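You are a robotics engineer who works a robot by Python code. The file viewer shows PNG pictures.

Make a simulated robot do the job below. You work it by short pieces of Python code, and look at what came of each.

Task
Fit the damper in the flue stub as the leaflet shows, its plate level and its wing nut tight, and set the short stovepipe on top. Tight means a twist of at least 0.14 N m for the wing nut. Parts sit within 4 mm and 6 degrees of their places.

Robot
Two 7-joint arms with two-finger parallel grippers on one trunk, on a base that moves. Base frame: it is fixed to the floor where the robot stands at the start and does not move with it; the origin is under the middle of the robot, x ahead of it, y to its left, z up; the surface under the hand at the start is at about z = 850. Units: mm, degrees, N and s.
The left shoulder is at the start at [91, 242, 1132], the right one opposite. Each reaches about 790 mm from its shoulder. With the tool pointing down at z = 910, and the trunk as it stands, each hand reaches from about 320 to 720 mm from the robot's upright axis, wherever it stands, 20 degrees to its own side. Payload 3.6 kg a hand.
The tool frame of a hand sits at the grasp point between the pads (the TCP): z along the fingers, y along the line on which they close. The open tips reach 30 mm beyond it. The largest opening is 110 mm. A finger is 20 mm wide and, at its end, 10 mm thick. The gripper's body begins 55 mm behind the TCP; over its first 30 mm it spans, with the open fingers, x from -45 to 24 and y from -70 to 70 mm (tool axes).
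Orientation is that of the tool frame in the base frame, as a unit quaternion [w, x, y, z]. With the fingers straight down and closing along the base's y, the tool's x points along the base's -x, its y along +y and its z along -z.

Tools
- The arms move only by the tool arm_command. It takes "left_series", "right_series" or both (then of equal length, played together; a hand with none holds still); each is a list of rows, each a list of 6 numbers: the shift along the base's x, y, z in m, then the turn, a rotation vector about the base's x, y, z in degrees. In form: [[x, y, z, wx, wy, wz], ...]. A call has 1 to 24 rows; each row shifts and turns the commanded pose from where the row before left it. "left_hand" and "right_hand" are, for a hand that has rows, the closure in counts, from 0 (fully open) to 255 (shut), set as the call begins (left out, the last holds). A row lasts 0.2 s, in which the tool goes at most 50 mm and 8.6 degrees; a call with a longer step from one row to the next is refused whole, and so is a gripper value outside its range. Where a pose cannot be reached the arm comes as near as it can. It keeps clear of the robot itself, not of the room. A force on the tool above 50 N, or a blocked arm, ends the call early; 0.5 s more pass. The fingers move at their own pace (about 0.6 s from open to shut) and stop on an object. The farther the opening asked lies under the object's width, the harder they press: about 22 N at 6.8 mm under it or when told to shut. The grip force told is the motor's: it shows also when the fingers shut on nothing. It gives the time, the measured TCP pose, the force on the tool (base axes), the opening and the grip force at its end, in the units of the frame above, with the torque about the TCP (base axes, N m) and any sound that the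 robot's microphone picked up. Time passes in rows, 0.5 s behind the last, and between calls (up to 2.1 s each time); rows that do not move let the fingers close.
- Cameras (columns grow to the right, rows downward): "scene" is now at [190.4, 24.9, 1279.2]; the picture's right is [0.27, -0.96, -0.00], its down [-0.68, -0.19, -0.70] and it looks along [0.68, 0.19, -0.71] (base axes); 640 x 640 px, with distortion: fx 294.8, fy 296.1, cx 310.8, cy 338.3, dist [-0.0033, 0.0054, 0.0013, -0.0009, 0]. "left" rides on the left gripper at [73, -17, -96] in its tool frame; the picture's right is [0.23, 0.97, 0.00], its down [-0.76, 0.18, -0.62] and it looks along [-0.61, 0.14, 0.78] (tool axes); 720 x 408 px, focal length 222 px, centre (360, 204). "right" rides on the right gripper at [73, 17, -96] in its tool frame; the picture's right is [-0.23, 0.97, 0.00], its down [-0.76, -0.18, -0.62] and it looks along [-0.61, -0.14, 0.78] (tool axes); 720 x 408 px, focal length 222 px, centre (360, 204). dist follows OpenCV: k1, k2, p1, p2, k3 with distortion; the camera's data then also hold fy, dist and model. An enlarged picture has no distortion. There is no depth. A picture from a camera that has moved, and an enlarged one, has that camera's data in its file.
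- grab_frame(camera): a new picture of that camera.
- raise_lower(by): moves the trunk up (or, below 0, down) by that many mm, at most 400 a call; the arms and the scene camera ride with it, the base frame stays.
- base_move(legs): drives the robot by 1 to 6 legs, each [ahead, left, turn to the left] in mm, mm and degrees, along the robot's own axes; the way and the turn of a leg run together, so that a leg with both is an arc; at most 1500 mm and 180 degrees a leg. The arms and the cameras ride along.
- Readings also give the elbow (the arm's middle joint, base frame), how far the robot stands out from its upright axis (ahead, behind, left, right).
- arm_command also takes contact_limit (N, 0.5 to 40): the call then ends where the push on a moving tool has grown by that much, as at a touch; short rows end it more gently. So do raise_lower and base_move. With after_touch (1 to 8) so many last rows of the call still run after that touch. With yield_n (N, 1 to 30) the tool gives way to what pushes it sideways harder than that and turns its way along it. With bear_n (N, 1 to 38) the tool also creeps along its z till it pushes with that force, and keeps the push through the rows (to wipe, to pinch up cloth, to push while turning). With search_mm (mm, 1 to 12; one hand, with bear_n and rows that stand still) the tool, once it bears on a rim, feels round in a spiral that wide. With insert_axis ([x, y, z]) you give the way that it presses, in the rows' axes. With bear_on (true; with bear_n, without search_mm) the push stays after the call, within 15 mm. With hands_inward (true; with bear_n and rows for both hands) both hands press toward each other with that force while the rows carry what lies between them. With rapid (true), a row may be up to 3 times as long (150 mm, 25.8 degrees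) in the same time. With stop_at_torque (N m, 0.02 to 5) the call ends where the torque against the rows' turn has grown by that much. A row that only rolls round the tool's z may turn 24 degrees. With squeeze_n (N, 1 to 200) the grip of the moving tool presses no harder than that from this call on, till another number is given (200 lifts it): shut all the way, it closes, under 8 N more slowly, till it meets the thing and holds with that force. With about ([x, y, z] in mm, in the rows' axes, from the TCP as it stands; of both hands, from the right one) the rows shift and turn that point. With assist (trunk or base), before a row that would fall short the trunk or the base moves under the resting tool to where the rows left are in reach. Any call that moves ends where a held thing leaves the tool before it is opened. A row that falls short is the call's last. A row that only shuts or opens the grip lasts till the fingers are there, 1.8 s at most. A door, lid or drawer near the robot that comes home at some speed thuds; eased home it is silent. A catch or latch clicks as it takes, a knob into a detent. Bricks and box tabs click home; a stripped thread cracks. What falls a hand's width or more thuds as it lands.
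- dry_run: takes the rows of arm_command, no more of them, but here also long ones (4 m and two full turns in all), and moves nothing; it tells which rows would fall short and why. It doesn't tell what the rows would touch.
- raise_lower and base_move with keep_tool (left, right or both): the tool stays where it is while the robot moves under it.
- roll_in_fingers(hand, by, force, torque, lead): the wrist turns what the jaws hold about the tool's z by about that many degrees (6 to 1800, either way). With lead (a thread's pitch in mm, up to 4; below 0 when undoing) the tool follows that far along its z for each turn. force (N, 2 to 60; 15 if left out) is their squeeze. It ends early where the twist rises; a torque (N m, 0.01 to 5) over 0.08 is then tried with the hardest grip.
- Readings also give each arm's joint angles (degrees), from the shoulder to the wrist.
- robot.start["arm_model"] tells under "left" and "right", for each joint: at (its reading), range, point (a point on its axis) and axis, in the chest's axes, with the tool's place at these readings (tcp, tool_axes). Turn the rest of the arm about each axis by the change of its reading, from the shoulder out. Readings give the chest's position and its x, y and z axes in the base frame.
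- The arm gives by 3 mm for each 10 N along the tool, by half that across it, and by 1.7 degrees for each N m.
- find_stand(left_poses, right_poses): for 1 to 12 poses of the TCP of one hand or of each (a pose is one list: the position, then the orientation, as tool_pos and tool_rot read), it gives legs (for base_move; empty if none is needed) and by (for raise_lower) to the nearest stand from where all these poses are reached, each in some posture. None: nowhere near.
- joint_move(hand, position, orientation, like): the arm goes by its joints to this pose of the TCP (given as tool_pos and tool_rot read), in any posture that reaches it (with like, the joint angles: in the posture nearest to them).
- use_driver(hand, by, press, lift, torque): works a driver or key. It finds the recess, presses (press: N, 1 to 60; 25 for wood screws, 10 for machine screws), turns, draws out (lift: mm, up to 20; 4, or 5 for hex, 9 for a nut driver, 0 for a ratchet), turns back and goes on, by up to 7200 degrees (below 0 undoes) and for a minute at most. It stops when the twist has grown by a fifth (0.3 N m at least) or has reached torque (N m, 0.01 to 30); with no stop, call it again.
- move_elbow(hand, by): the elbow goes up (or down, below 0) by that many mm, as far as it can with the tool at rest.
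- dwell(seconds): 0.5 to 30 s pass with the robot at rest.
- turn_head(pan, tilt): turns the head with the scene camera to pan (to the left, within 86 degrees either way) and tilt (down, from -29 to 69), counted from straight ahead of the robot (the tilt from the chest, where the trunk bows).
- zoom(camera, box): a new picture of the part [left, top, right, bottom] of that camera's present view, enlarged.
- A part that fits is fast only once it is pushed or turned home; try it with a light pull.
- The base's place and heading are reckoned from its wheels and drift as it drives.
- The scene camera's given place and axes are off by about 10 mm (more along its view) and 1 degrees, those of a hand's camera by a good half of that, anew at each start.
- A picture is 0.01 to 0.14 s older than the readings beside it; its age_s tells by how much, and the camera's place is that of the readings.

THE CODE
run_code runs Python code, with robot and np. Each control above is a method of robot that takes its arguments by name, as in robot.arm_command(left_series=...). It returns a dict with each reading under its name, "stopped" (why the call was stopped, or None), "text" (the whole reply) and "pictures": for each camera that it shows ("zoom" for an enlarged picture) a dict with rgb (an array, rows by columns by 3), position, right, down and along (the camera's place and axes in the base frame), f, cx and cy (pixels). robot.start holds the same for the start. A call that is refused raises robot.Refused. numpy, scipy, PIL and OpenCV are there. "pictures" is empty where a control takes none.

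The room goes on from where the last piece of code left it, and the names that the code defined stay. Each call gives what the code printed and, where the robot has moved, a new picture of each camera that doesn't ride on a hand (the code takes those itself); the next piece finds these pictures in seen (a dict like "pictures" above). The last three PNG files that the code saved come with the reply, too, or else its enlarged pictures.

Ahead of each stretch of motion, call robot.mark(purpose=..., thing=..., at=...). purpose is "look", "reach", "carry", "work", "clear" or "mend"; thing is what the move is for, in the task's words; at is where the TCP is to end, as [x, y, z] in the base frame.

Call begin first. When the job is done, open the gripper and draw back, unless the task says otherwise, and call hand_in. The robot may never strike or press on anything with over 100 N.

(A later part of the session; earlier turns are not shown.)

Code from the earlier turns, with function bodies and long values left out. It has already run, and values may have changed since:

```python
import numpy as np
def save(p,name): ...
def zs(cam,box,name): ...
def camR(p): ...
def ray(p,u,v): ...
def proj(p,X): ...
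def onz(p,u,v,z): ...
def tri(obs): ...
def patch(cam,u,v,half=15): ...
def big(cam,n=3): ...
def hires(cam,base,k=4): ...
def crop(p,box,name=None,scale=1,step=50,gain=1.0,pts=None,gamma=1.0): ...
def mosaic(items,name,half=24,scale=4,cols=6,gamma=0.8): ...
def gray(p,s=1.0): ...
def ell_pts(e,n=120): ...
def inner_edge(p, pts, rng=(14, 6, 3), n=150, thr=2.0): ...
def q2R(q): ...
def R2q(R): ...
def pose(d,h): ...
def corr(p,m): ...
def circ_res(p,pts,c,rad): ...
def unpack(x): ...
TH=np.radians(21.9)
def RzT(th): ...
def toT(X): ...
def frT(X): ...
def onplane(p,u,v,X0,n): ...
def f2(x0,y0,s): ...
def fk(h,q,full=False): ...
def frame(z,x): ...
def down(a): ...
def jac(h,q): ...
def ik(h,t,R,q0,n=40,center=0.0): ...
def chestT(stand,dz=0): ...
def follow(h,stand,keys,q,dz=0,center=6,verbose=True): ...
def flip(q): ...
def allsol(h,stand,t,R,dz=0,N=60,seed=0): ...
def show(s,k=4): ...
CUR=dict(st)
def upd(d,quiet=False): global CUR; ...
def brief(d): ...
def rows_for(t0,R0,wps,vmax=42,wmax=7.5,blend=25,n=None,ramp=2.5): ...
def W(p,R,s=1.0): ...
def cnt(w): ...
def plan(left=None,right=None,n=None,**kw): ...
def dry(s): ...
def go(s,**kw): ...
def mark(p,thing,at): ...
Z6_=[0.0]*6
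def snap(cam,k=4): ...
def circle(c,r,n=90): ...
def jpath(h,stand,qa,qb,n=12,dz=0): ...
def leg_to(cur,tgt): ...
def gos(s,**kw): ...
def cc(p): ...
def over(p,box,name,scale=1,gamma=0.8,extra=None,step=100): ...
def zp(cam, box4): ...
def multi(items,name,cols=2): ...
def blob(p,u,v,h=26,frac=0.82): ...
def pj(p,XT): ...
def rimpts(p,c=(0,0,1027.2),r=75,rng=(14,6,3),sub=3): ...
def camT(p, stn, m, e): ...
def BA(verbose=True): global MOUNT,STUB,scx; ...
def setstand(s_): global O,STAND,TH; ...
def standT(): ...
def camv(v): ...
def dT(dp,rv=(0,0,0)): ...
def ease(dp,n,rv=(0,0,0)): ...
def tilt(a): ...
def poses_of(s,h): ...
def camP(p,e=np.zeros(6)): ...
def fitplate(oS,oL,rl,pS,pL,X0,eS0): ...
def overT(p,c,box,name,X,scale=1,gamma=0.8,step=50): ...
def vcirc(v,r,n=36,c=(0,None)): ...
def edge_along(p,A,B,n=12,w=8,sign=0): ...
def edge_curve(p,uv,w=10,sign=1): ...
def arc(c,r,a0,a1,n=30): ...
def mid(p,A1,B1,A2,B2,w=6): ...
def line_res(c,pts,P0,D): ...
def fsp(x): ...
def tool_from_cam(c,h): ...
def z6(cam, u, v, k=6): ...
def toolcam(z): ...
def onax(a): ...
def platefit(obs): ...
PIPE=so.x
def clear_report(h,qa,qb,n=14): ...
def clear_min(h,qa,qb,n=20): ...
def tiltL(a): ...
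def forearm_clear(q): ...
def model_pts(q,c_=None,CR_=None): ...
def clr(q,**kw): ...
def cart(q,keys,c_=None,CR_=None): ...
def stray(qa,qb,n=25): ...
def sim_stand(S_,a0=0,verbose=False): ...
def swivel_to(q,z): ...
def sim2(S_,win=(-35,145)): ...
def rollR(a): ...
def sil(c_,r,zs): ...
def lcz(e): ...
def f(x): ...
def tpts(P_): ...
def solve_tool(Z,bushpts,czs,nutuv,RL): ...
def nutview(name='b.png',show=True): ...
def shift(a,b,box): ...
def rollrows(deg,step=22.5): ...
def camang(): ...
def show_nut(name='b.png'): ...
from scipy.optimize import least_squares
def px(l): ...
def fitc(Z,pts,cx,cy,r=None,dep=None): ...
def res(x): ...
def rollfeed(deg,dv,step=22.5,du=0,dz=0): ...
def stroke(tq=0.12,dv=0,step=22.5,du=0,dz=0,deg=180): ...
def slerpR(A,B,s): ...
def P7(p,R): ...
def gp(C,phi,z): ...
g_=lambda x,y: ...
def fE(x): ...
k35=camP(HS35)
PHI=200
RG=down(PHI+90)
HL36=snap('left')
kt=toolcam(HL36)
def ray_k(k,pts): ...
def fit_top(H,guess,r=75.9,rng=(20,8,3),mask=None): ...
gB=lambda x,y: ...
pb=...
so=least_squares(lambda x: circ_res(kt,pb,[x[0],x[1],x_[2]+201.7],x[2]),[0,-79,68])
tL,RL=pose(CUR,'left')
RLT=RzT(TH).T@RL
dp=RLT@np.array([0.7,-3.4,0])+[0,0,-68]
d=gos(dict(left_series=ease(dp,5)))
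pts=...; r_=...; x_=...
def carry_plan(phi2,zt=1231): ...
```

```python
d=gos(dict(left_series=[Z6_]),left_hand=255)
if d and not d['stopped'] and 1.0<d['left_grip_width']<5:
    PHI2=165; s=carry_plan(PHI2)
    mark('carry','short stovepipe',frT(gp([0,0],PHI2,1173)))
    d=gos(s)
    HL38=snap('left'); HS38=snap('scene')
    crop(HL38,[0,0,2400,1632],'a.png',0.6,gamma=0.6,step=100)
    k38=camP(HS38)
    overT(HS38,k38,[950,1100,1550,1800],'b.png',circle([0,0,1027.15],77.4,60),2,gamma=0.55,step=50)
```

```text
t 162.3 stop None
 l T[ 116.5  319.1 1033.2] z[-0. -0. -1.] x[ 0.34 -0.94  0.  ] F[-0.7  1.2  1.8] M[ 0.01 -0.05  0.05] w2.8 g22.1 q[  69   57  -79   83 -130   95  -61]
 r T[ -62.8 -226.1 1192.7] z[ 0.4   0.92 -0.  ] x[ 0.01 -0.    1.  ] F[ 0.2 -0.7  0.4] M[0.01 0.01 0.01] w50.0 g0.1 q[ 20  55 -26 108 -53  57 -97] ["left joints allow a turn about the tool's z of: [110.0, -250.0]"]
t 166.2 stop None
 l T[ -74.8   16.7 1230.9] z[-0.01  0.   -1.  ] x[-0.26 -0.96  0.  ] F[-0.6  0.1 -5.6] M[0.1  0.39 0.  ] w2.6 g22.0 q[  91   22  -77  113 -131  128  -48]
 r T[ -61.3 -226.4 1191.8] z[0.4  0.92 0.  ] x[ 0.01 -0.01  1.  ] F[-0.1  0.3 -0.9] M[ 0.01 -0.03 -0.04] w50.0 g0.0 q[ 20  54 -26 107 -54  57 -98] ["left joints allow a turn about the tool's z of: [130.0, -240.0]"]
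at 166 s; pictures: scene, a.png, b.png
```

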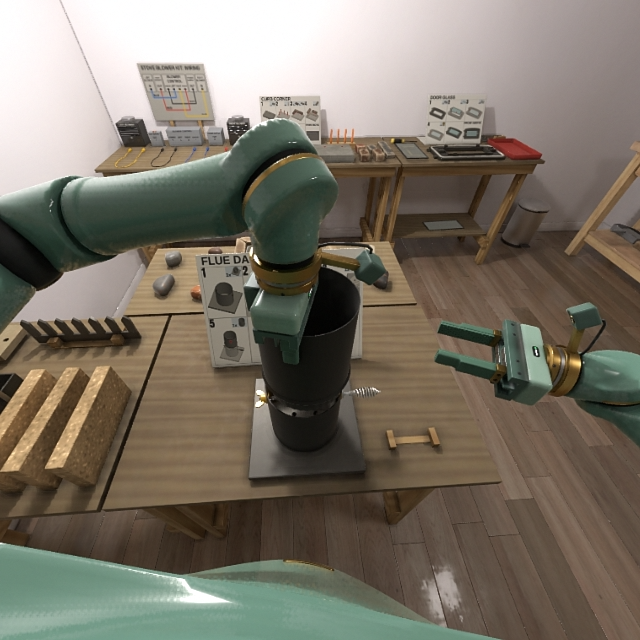

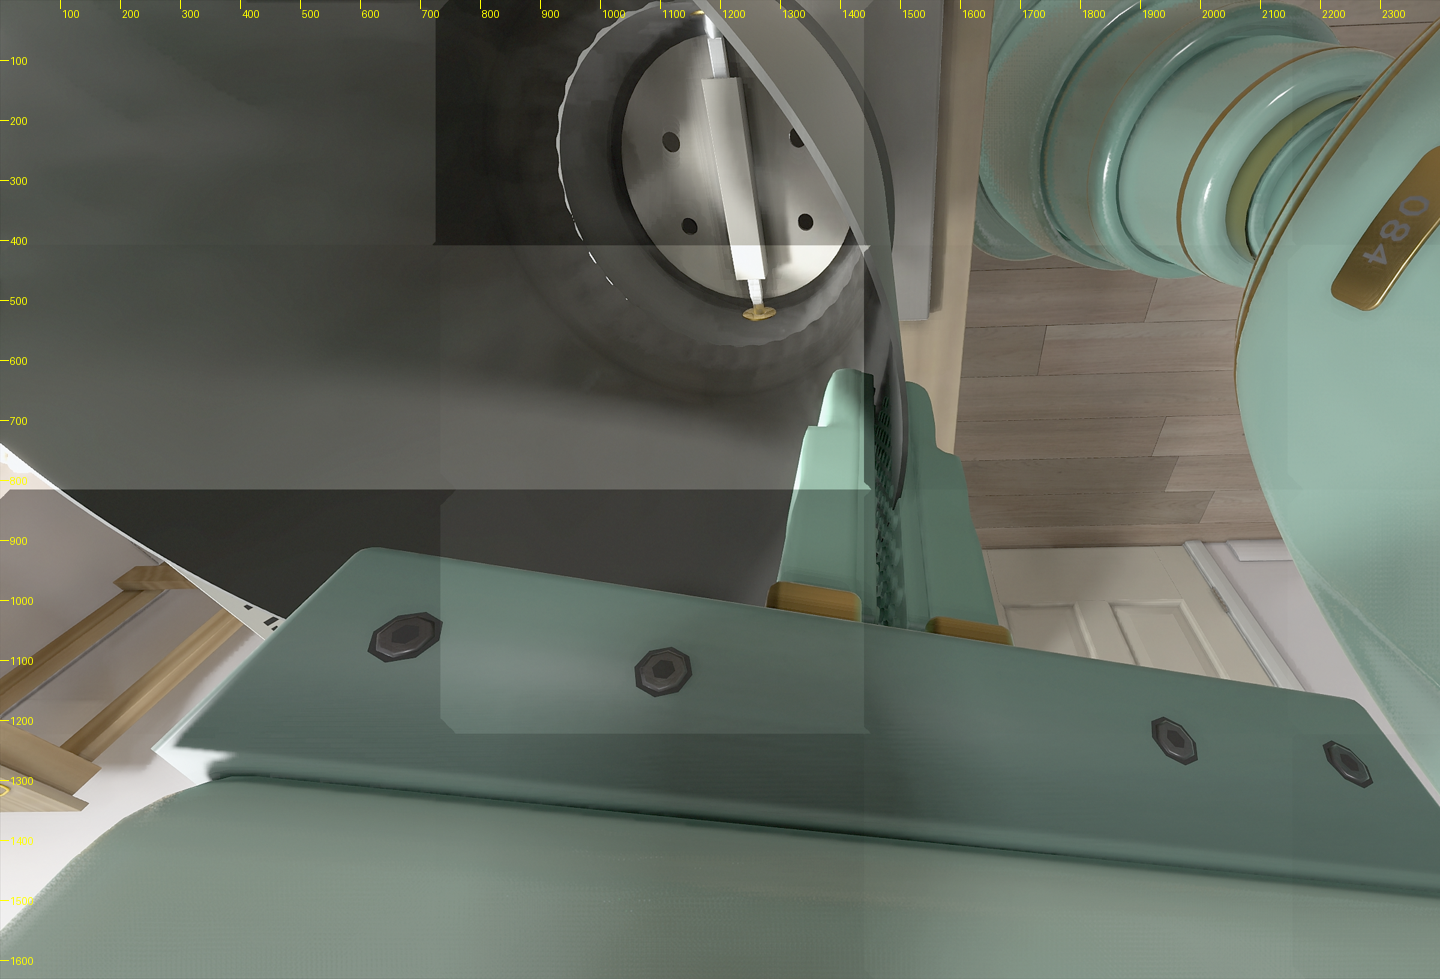

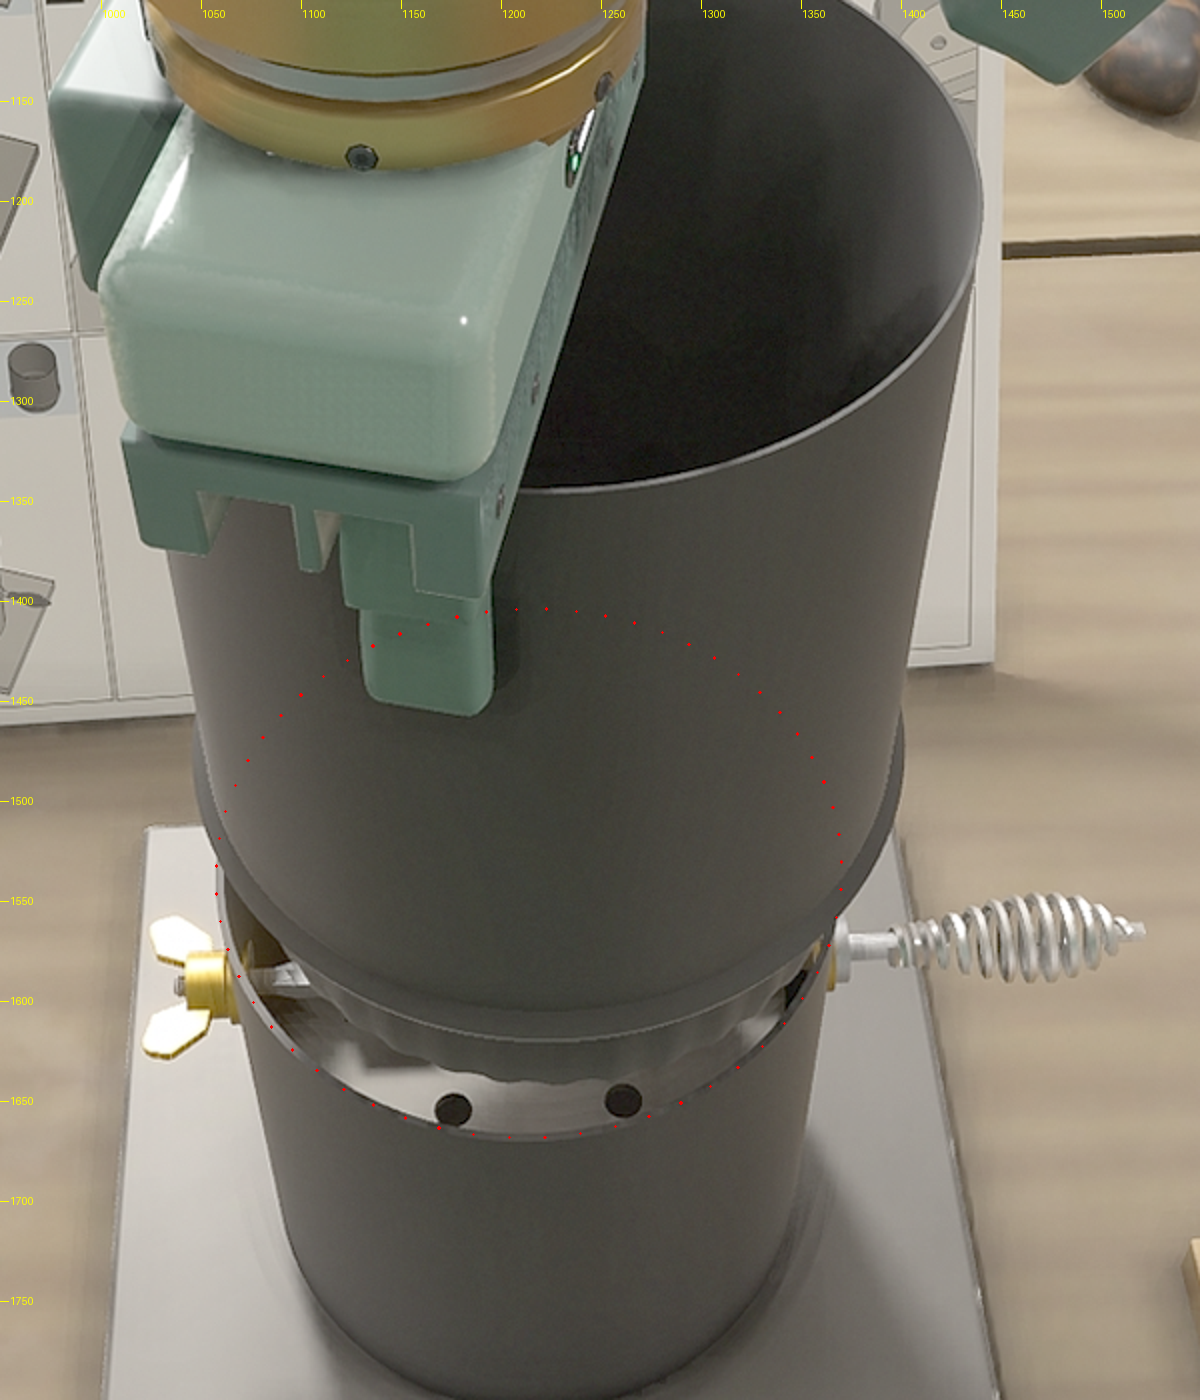

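```python
crop(HL38,[880,0,1480,640],'a.png',2.2,gamma=0.55,step=50)
crop(HS38,[1020,1420,1440,1700],'b.png',3.4,gamma=0.5,step=50)
x_,pts,r_=fit_top(HL38,[0,-75.5,-20],rng=(30,10,3)); print(x_,len(pts),r_)
```

```text
[  0.54 -77.66 -16.48] 18 0.05621718277316745
at 166 s; pictures: a.png, b.png
```

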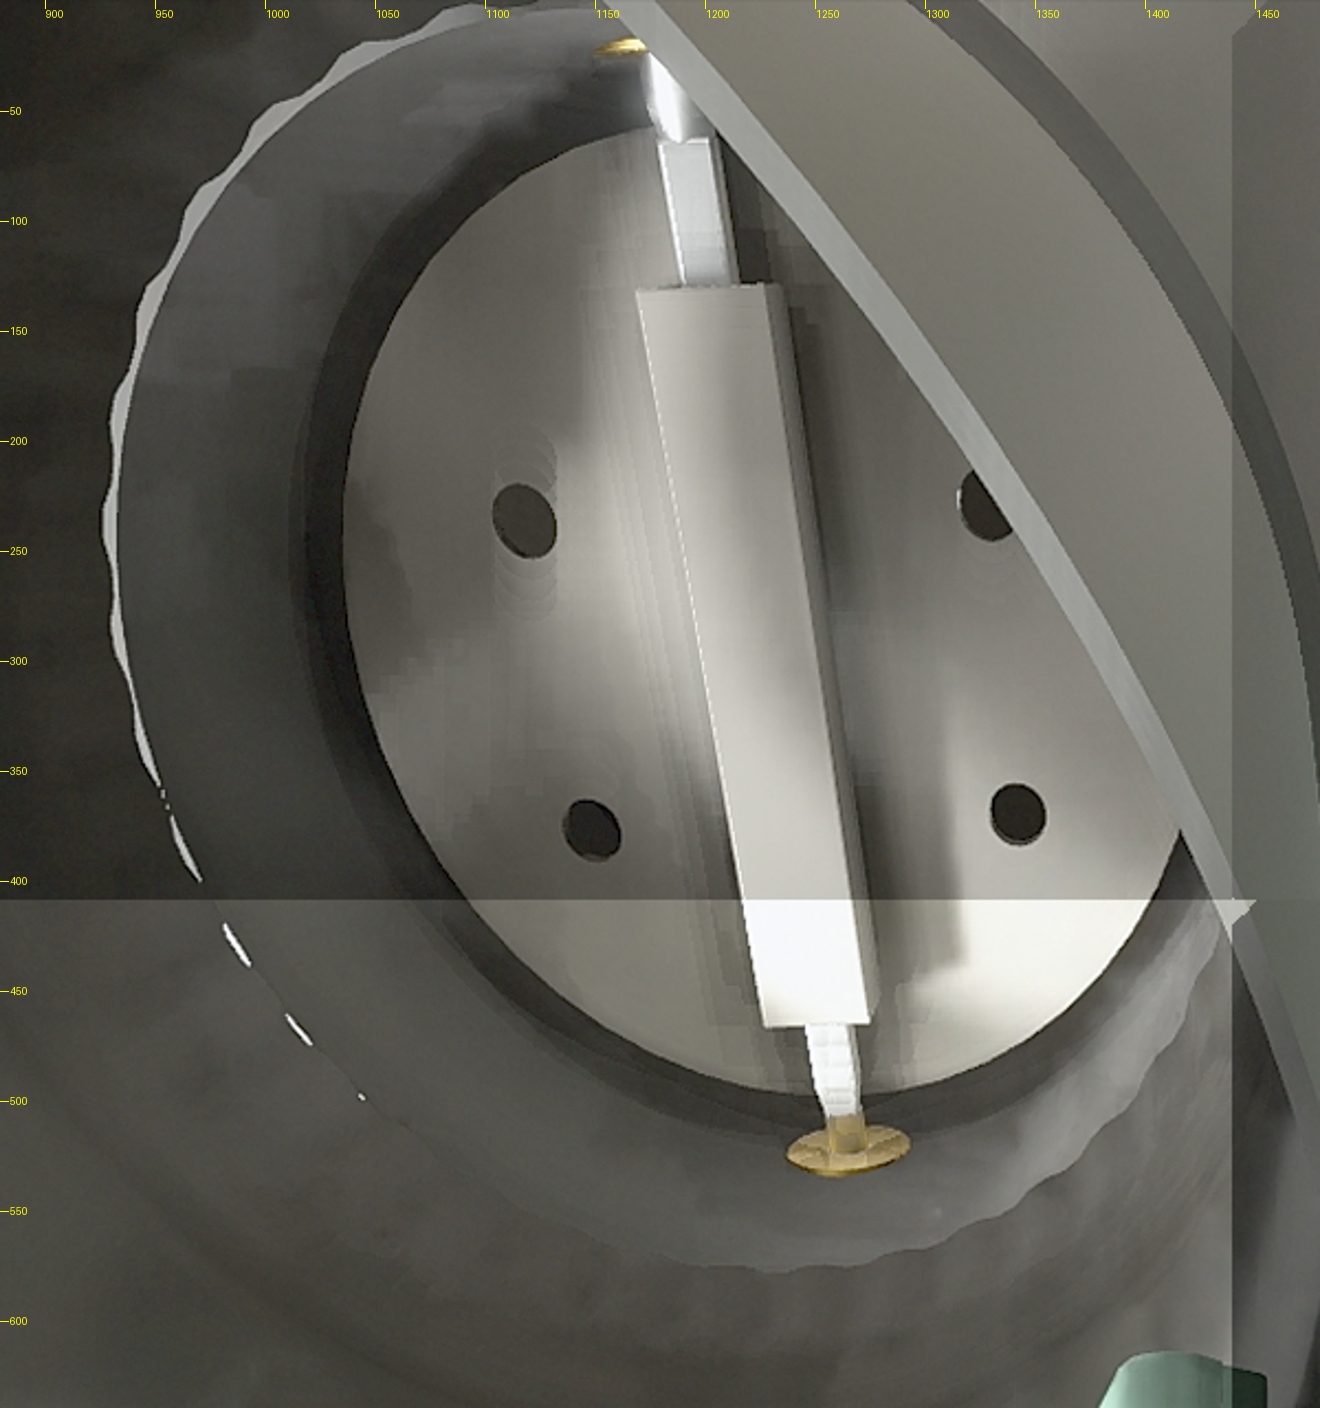

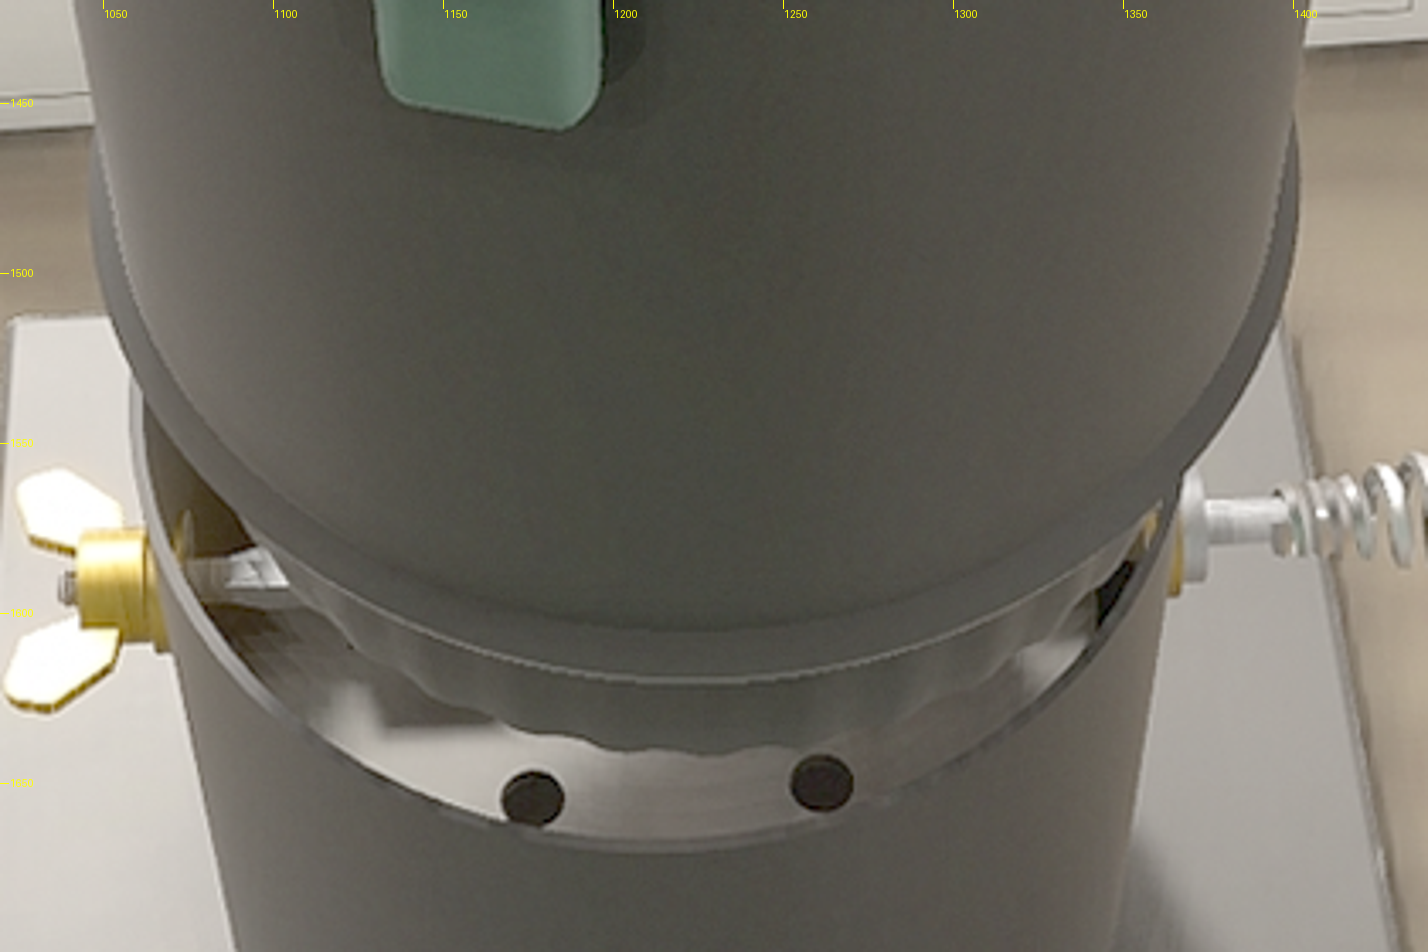

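```python
kk=camP(HL38); gA=lambda x,y:(880+x/2.2-.5,y/2.2-.5)
pb=np.array([gA(*p) for p in [(450,8),(350,52),(262,120),(190,205),(140,305),(112,410),(105,520),(113,630),(136,735),(174,835),(226,940),(290,1030),(362,1100),(690,1262),(790,1270),(930,1250),(1040,1180),(1130,1090),(1185,1000)]])
ps=np.array([gA(*p) for p in [(400,45),(300,112),(210,210),(152,320),(124,430),(118,530),(126,650),(152,765),(200,878),(250,962),(311,1043)]])
tL=toT(CUR['left_tool_pos'])
so=least_squares(lambda x: circ_res(kk,pb,x,70.1),[0,0,1049]); B_=so.x; print('pipe bottom',so.x,so.fun.round(1))
so=least_squares(lambda x: circ_res(kk,ps,[x[0],x[1],1027.15],75.3),[0,0]); print('stub rim',so.x,so.fun.round(1))
oL=dict(h4=gA(524,521),h3=gA(592,830),h1=gA(1018,813),nTR=gA(636,291),nTL=gA(765,284),fTR=gA(764,1026),fTL=gA(869,1022))
xx=platefit([(kk,oL)])
# scene: bead's outer edge
gB=lambda x,y:(1020+x/3.4-.5,1420+y/3.4-.5)
pe=np.array([gB(*p) for p in [(89,190),(103,310),(140,400),(220,505),(320,585),(450,645),(570,673),(700,682),(850,663),(980,620),(1100,547),(1200,450),(1270,330),(1298,190)]])
so=least_squares(lambda x: circ_res(k38,pe,[x[0],x[1],x[2]],81),[0,0,1088]); print('bead',so.x,so.fun.round(1))
pr=np.array([gB(*p) for p in [(130,430),(146,540),(205,655),(300,745),(420,810),(540,842),(660,852),(800,838),(930,790),(1030,720),(1120,615),(1165,520)]])
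so=least_squares(lambda x: circ_res(k38,pr,[x[0],x[1],1027.15],77.4),[0,0]); print('stub (scene)',so.x,so.fun.round(1))
gC=lambda x,y:(950+x/2-.5,1100+y/2-.5)
pt=np.array([gC(*p) for p in [(530,489),(640,482),(740,456),(840,411),(920,350),(970,275),(981,210),(960,125),(905,50),(850,5)]])
so=least_squares(lambda x: circ_res(k38,pt,x,76.4),[0,0,1250]); print('top (scene)',so.x,so.fun.round(1))
RLT=RzT(TH).T@pose(CUR,'left')[1]; print('top from tool',tL+RLT@[-0.55,-76.6,-19],RLT[:,2])
```

```text
pipe bottom [  -3.37   -5.96 1044.36] [ 0.5  0.2 -0.   0.   0.  -0.  -0.3 -0.3 -0.3 -0.4  0.3  0.6  0.1 -0.3  0.   1.  -0.4 -0.4 -0.2]
stub rim [-1.15 -1.46] [ 0.1 -0.2 -0.1  0.1  0.1 -0.1  0.   0.3  0.  -0.2 -0.1]
plate axis point [ 0.7  -1.04 -3.94] rot u,v,z [-0.37 -1.68 -0.2 ] rms 0.4351006554089503
bead [  -4.37   -4.69 1084.94] [-0.4 -0.1  0.1  0.2  0.3  0.2 -0.1 -0.  -0.1 -0.  -0.3 -0.2  0.1  0.3]
stub (scene) [-1.04  0.76] [-0.8  0.   0.5  0.2 -0.1 -0.4 -0.3  0.3  0.4  0.  -0.3 -0.5]
top (scene) [   0.7    -7.71 1243.62] [ 0.3  0.1 -0.5 -0.5  0.1  0.6  0.3 -0.2 -0.3  0.1]
top from tool [  -0.56   -2.8  1249.35] [-0.01  0.   -1.  ]
at 166 s; pictures: none, as the robot has not moved
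```

```python
rows=[dT([-0.05,0.95,-4.35],[0.45,-0.4,0])]*2+[dT([0,0,-5])]*8+[dT([0,0,-3])]*5
mark('carry','short stovepipe',frT(tL+[0,2,-57]))
d=gos(dict(left_series=rows),contact_limit=4.5)
print(d['text'])
HL39=snap('left'); HS39=snap('scene'); k39=camP(HS39)
crop(HL39,[700,0,1700,800],'a.png',1.3,gamma=0.55,step=100)
crop(HS39,[950,1200,1550,1850],'b.png',2,gamma=0.55,step=50)
```

```text
t 169.4 stop stopped in row 14 (left hand): the force on the tool changed by as much as was asked; the commanded pose now lies on the row's line, as far along as the tool got
 l T[ -74.3   19.2 1175.8] z[ 0.02  0.01 -1.  ] x[-0.26 -0.96 -0.02] F[ 2.   0.1 -4.4] M[0.03 0.1  0.04] w2.6 g22.3 q[  86   23  -82  116 -136  123  -44]
 r T[ -60.8 -226.6 1192. ] z[0.4  0.92 0.  ] x[ 0.01 -0.01  1.  ] F[-0.8 -0.1  0.9] M[-0.02  0.03  0.04] w50.0 g0.1 q[ 20  54 -26 108 -54  57 -98] ["left joints allow a turn about the tool's z of: [140.0, -230.0]", "stopped in row 14 (left hand): the force on the tool changed by as much as was asked; the commanded pose now lies on the row's line, as far along as the tool got"]
time_s: 169.4
left_tool_pos: [383.3, 5.4, 1175.8]
left_tool_rot: [-0.011, 0.749, -0.663, -0.003]
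left_ft_force: [1.8, 0.8, -4.4]
left_moment: [-0.01, 0.1, 0.04]
left_grip_width: 2.6
left_gripper_force: 22.3
left_joint angles: [85.8, 23.4, -81.6, 115.6, -136.1, 122.8, -44.4]
left_elbow: [309.7, 278.4, 1326.3]
right_tool_pos: [488.0, -217.4, 1192.0]
right_tool_rot: [-0.497, 0.509, 0.491, 0.504]
right_ft_force: [-0.7, -0.4, 0.9]
right_moment: [-0.03, 0.02, 0.04]
right_grip_width: 50.0
right_gripper_force: 0.1
right_joint angles: [19.6, 54.5, -26.4, 107.5, -53.5, 56.9, -97.5]
right_elbow: [244.5, -573.2, 1182.6]
left joints allow a turn about the tool's z of: [140.0, -230.0]
trunk travel left (down, up): [-471.0, 292.0]
robot x, y, heading: [42.0, -114.0, 10.3]
stands out: [462.0, 320.0, 399.0, 566.0]
chest position: [57.2, -111.3, 1357.5]
chest axes: [[0.9834, 0.1773, -0.0387], [-0.1775, 0.9841, 0.0], [0.0381, 0.0068, 0.9993]]
head pan, tilt: [8.0, 48.1]
stopped in row 14 (left hand): the force on the tool changed by as much as was asked; the commanded pose now lies on the row's line, as far along as the tool got
at 169 s; pictures: scene, a.png, b.png
```

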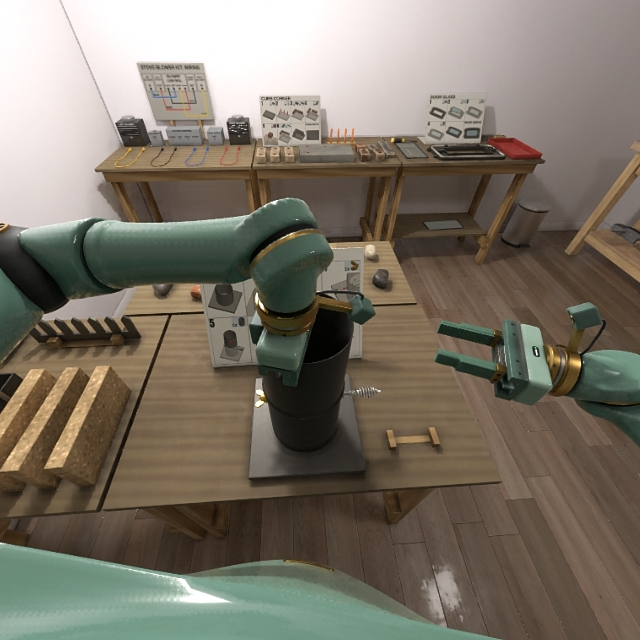

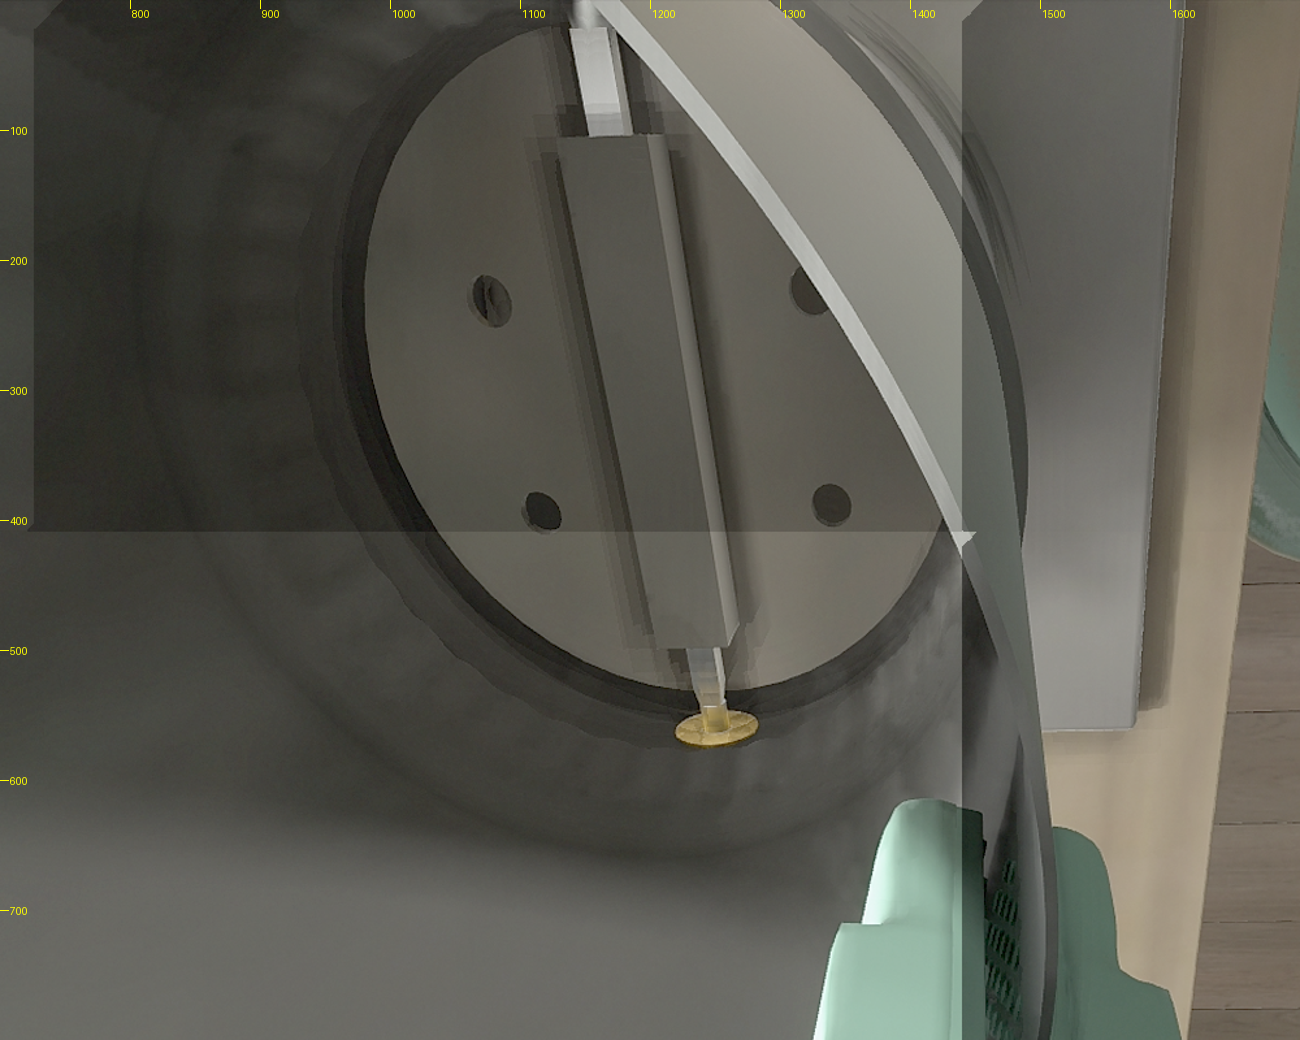

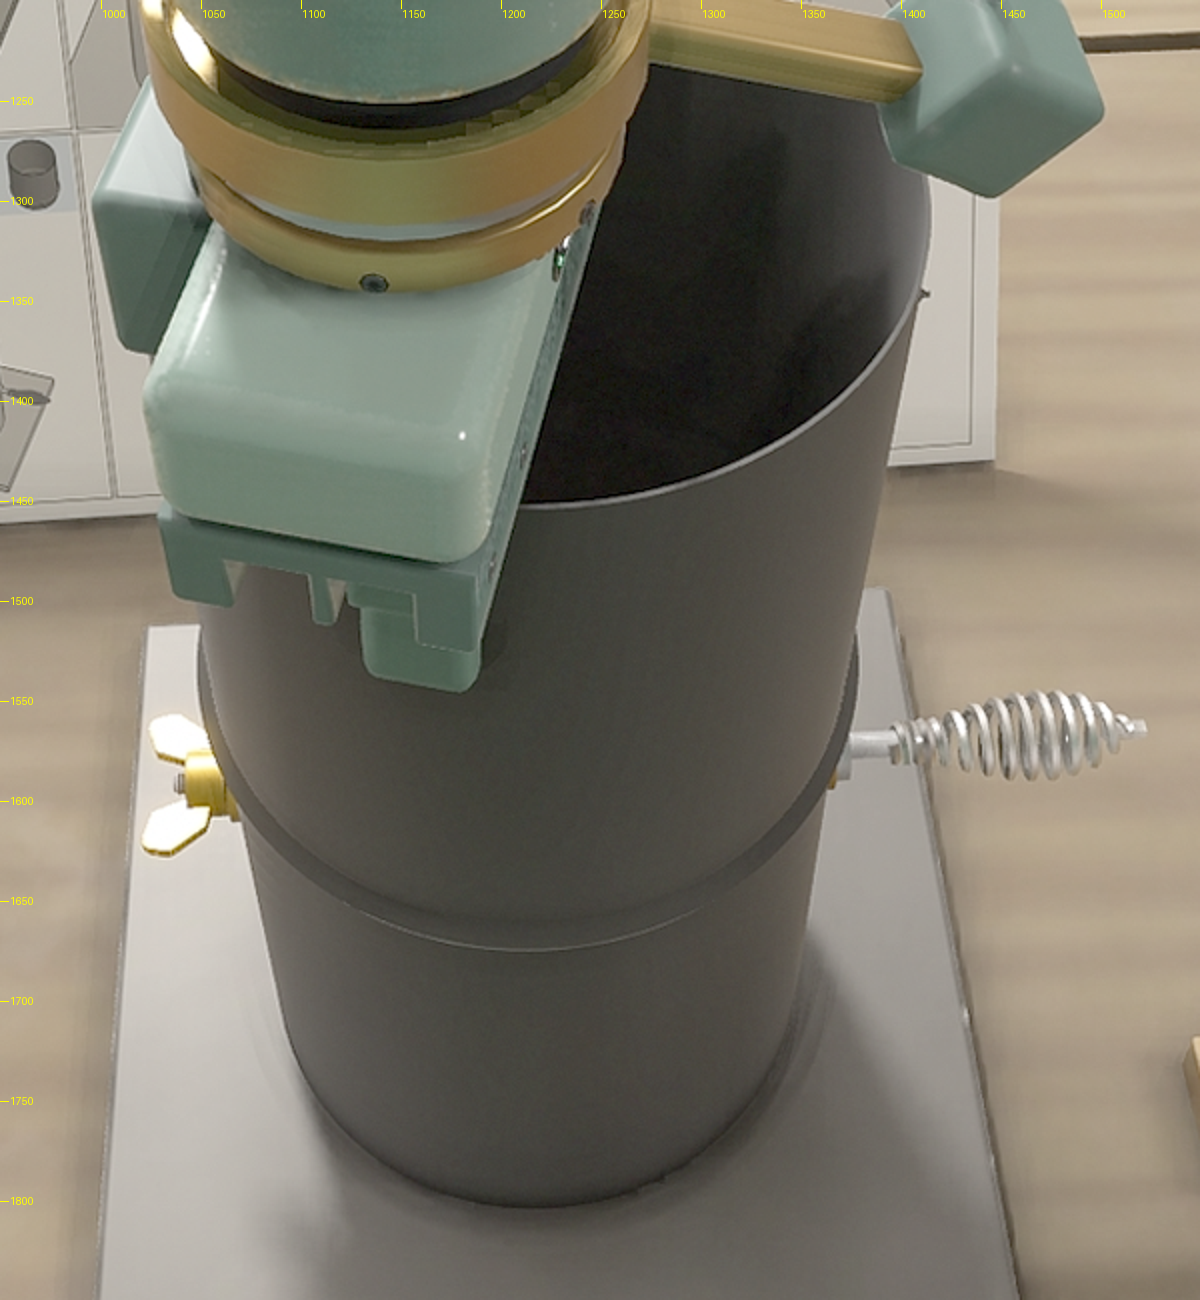

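```python
mark('carry','short stovepipe',frT(toT(CUR['left_tool_pos'])+[0,0,-3]))
d=gos(dict(left_series=[dT([0,0,-1])]*6+[Z6_]*2),contact_limit=6.5)
HS40=snap('scene'); k40=camP(HS40)
crop(HS40,[1020,1480,1440,1740],'b.png',3.4,gamma=0.5,step=50)
print(shift(HS39,HS40,[1120,1630,1320,1700]))
```

```text
t 170.8 stop stopped in row 4 (left hand): the force on the tool changed by as much as was asked; the commanded pose now lies on the row's line, as far along as the tool got
 l T[ -74.2   19.3 1175.7] z[ 0.02  0.01 -1.  ] x[-0.26 -0.96 -0.02] F[ 0.8 -0.2 -3. ] M[0.04 0.24 0.  ] w2.6 g22.1 q[  86   24  -82  116 -136  123  -44]
 r T[ -61.  -226.5 1192.1] z[ 0.4   0.92 -0.  ] x[ 0.01 -0.01  1.  ] F[ 0.4 -0.4  0. ] M[ 0.01 -0.03  0.03] w50.0 g0.1 q[ 20  54 -26 108 -54  57 -98] ["left joints allow a turn about the tool's z of: [140.0, -230.0]", "stopped in row 4 (left hand): the force on the tool changed by as much as was asked; the commanded pose now lies on the row's line, as far along as the tool got"]
[ 1.4  -0.08]
at 171 s; pictures: scene, b.png
```

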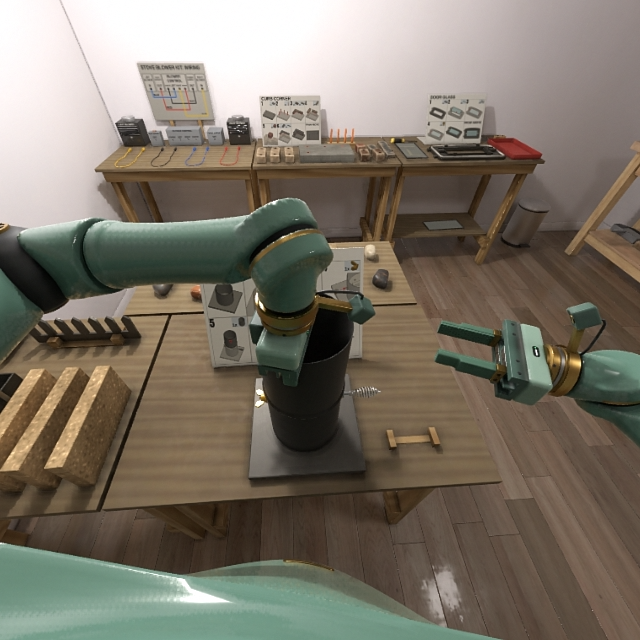

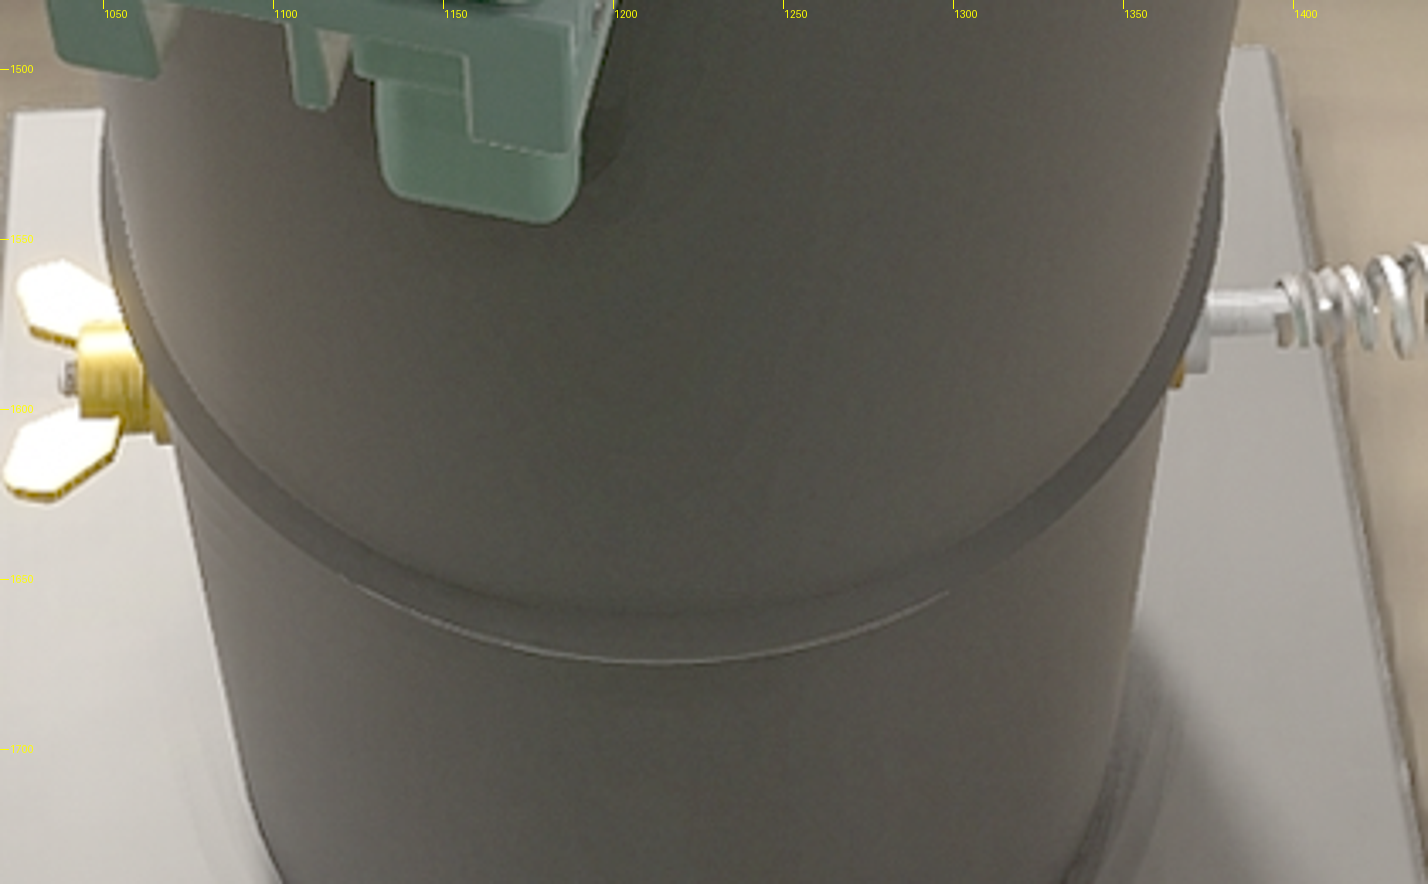

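```python
gB=lambda x,y:(1020+x/3.4-.5,1480+y/3.4-.5)
pe=np.array([gB(*p) for p in [(101,190),(114,295),(150,385),(215,478),(340,578),(450,629),(560,654),(670,662),(810,645),(948,592),(1080,493),(1160,385),(1205,280),(1224,180)]])
so=least_squares(lambda x: circ_res(k40,pe,[x[0],x[1],x[2]],81),[0,0,1030]); print('bead',so.x,so.fun.round(1))
so=least_squares(lambda x: circ_res(k40,pe,[-1,x[0],x[1]],x[2]),[0,1030,81]); print('bead (u fixed)',so.x,so.fun.round(1))
# bead height above the pipe's foot, from the picture where it stood on the table
gD=lambda x,y:(420+x/2.8-.5,1140+y/2.8-.5)
pe0=np.array([gD(*p) for p in [(402,940),(425,995),(490,1058),(570,1087),(660,1095),(780,1078),(880,1040),(980,975),(1060,885),(1098,795),(1102,720),(1080,660)]])
so=least_squares(lambda x: circ_res(k35,pe0,[PIPE[0],x[0],x[1]],x[2]),[343,890,81]); print('bead on table',so.x,so.x[1]-851.7,so.fun.round(1))
HL40=snap('left'); kk=camP(HL40)
crop(HL40,[880,0,1480,640],'a.png',2.2,gamma=0.5,step=50,gain=1.3)
```

```text
bead [  -0.02   -0.13 1028.5 ] [ 0.1  0.  -0.1 -0.1 -0.2  0.  -0.1  0.2  0.4  0.2 -0.3 -0.7 -0.3  0.7]
bead (u fixed) [  -0.11 1029.97   80.75] [ 0.1  0.  -0.1 -0.1 -0.2  0.  -0.1  0.2  0.4  0.2 -0.3 -0.7 -0.3  0.7]
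bead on table [344.22 891.    80.27] 39.29875099044705 [ 0.3 -0.2 -0.  -0.3 -0.2  0.2  0.4  0.3 -0.2 -0.6 -0.1  0.4]
at 171 s; pictures: a.png
```

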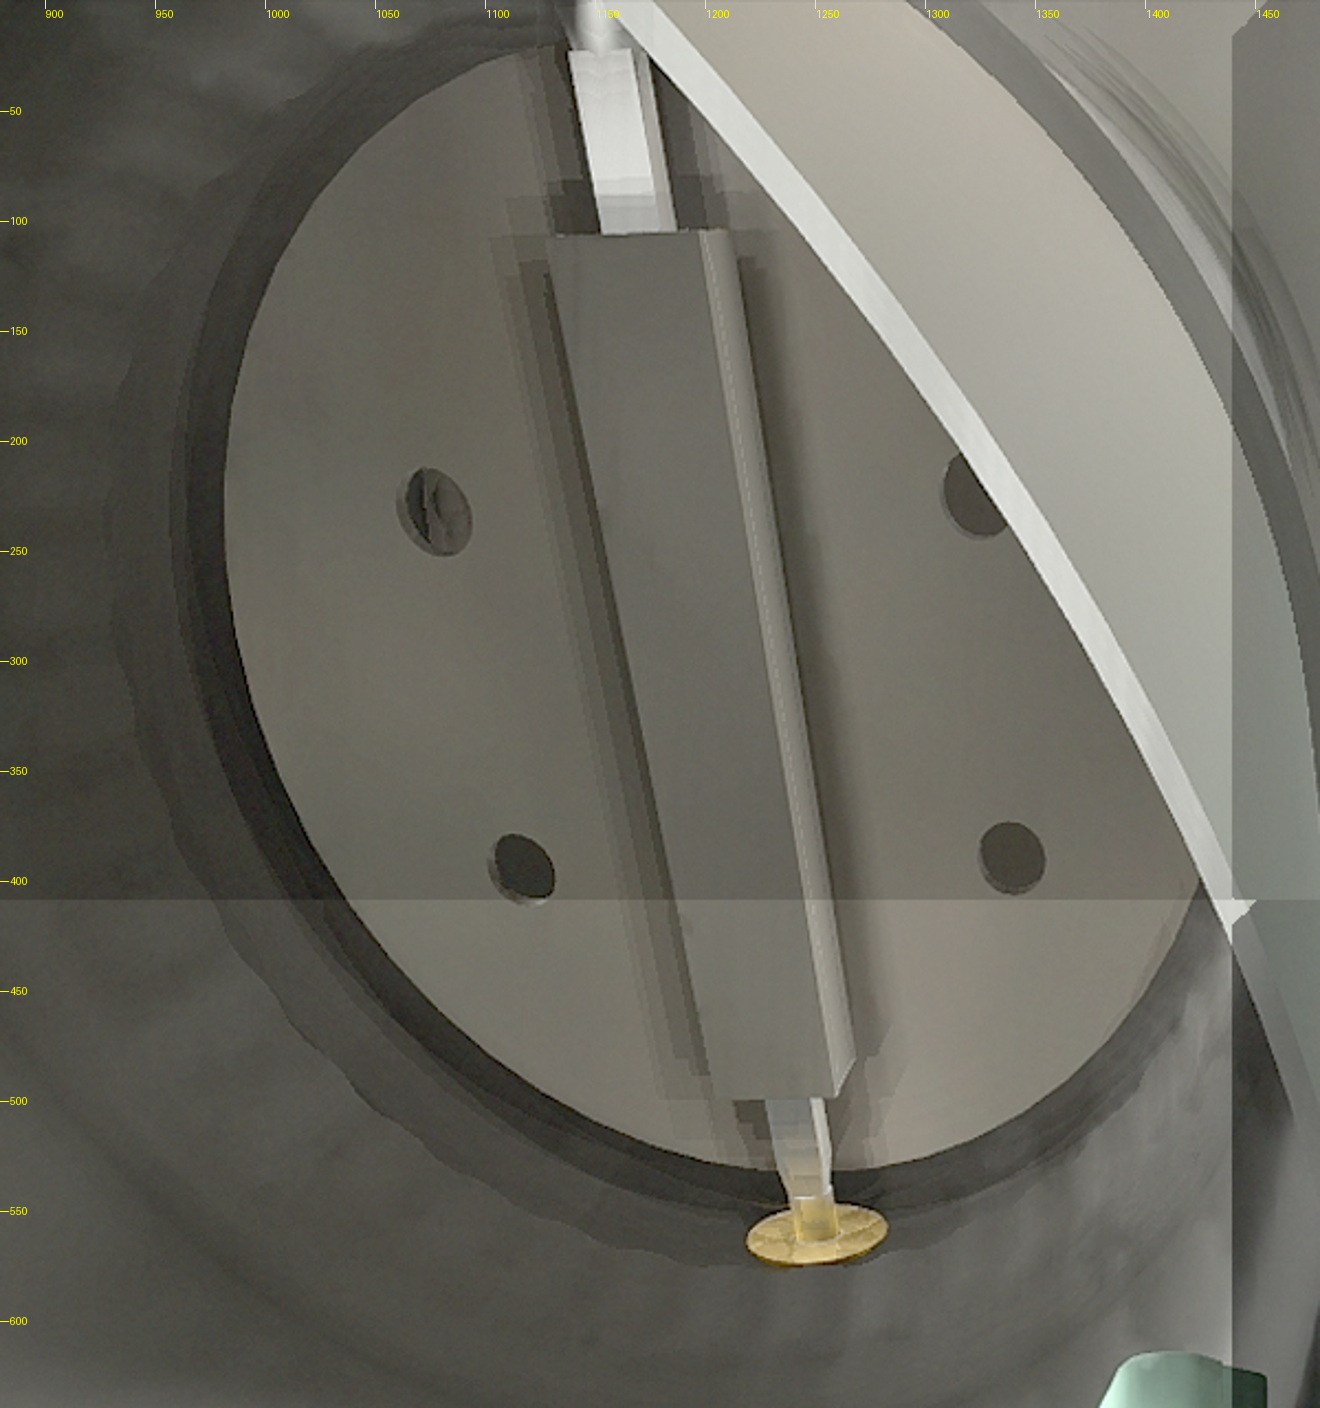

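```python
gA=lambda x,y:(880+x/2.2-.5,y/2.2-.5)
oL=dict(h4=gA(434,512),h3=gA(521,871),h1=gA(1012,857),nTR=gA(549,237),nTL=gA(702,231),fTR=gA(711,1099),fTL=gA(835,1097))
xx=platefit([(kk,oL)])
tL,RL=pose(CUR,'left'); tL=toT(tL); RLT=RzT(TH).T@RL
s=plan(left=[W(tL+[0,0,72],RLT,0.6)]); s={'left_series':[Z6_]+s['left_series']}
dry(s)
mark('clear','short stovepipe',frT(tL+[0,0,72]))
d=gos(s,left_hand=cnt(40))
HL41=snap('left'); HS41=snap('scene'); k41=camP(HS41); kk=camP(HL41)
crop(HL41,[300,0,1700,950],'a.png',1.0,gamma=0.55,step=100)
overT(HS41,k41,[950,1150,1550,1850],'b.png',np.r_[circle([0,0,1192],76.4,60),circle([0,0,1029],80.6,60)],2,gamma=0.55,step=50)
```

```text
plate axis point [ 0.72 -0.53 -2.17] rot u,v,z [ 0.4  -0.75 -0.28] rms 0.5415045114877051
6 rows: every row is in reach
t 172.7 stop None
 l T[ -75.3   18.9 1247.5] z[ 0.02  0.01 -1.  ] x[-0.26 -0.96 -0.02] F[ 0.2 -0.2  0.3] M[-0.01  0.   -0.03] w39.7 g0.0 q[  95   23  -78  113 -129  128  -47]
 r T[ -61.2 -226.6 1192.1] z[0.4  0.92 0.  ] x[ 0.01 -0.01  1.  ] F[ 0.9 -0.8  0.8] M[ 0.01 -0.02 -0.03] w50.0 g0.1 q[ 20  54 -26 108 -54  57 -98] ["left joints allow a turn about the tool's z of: [130.0, -240.0]"]
at 173 s; pictures: scene, a.png, b.png
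```

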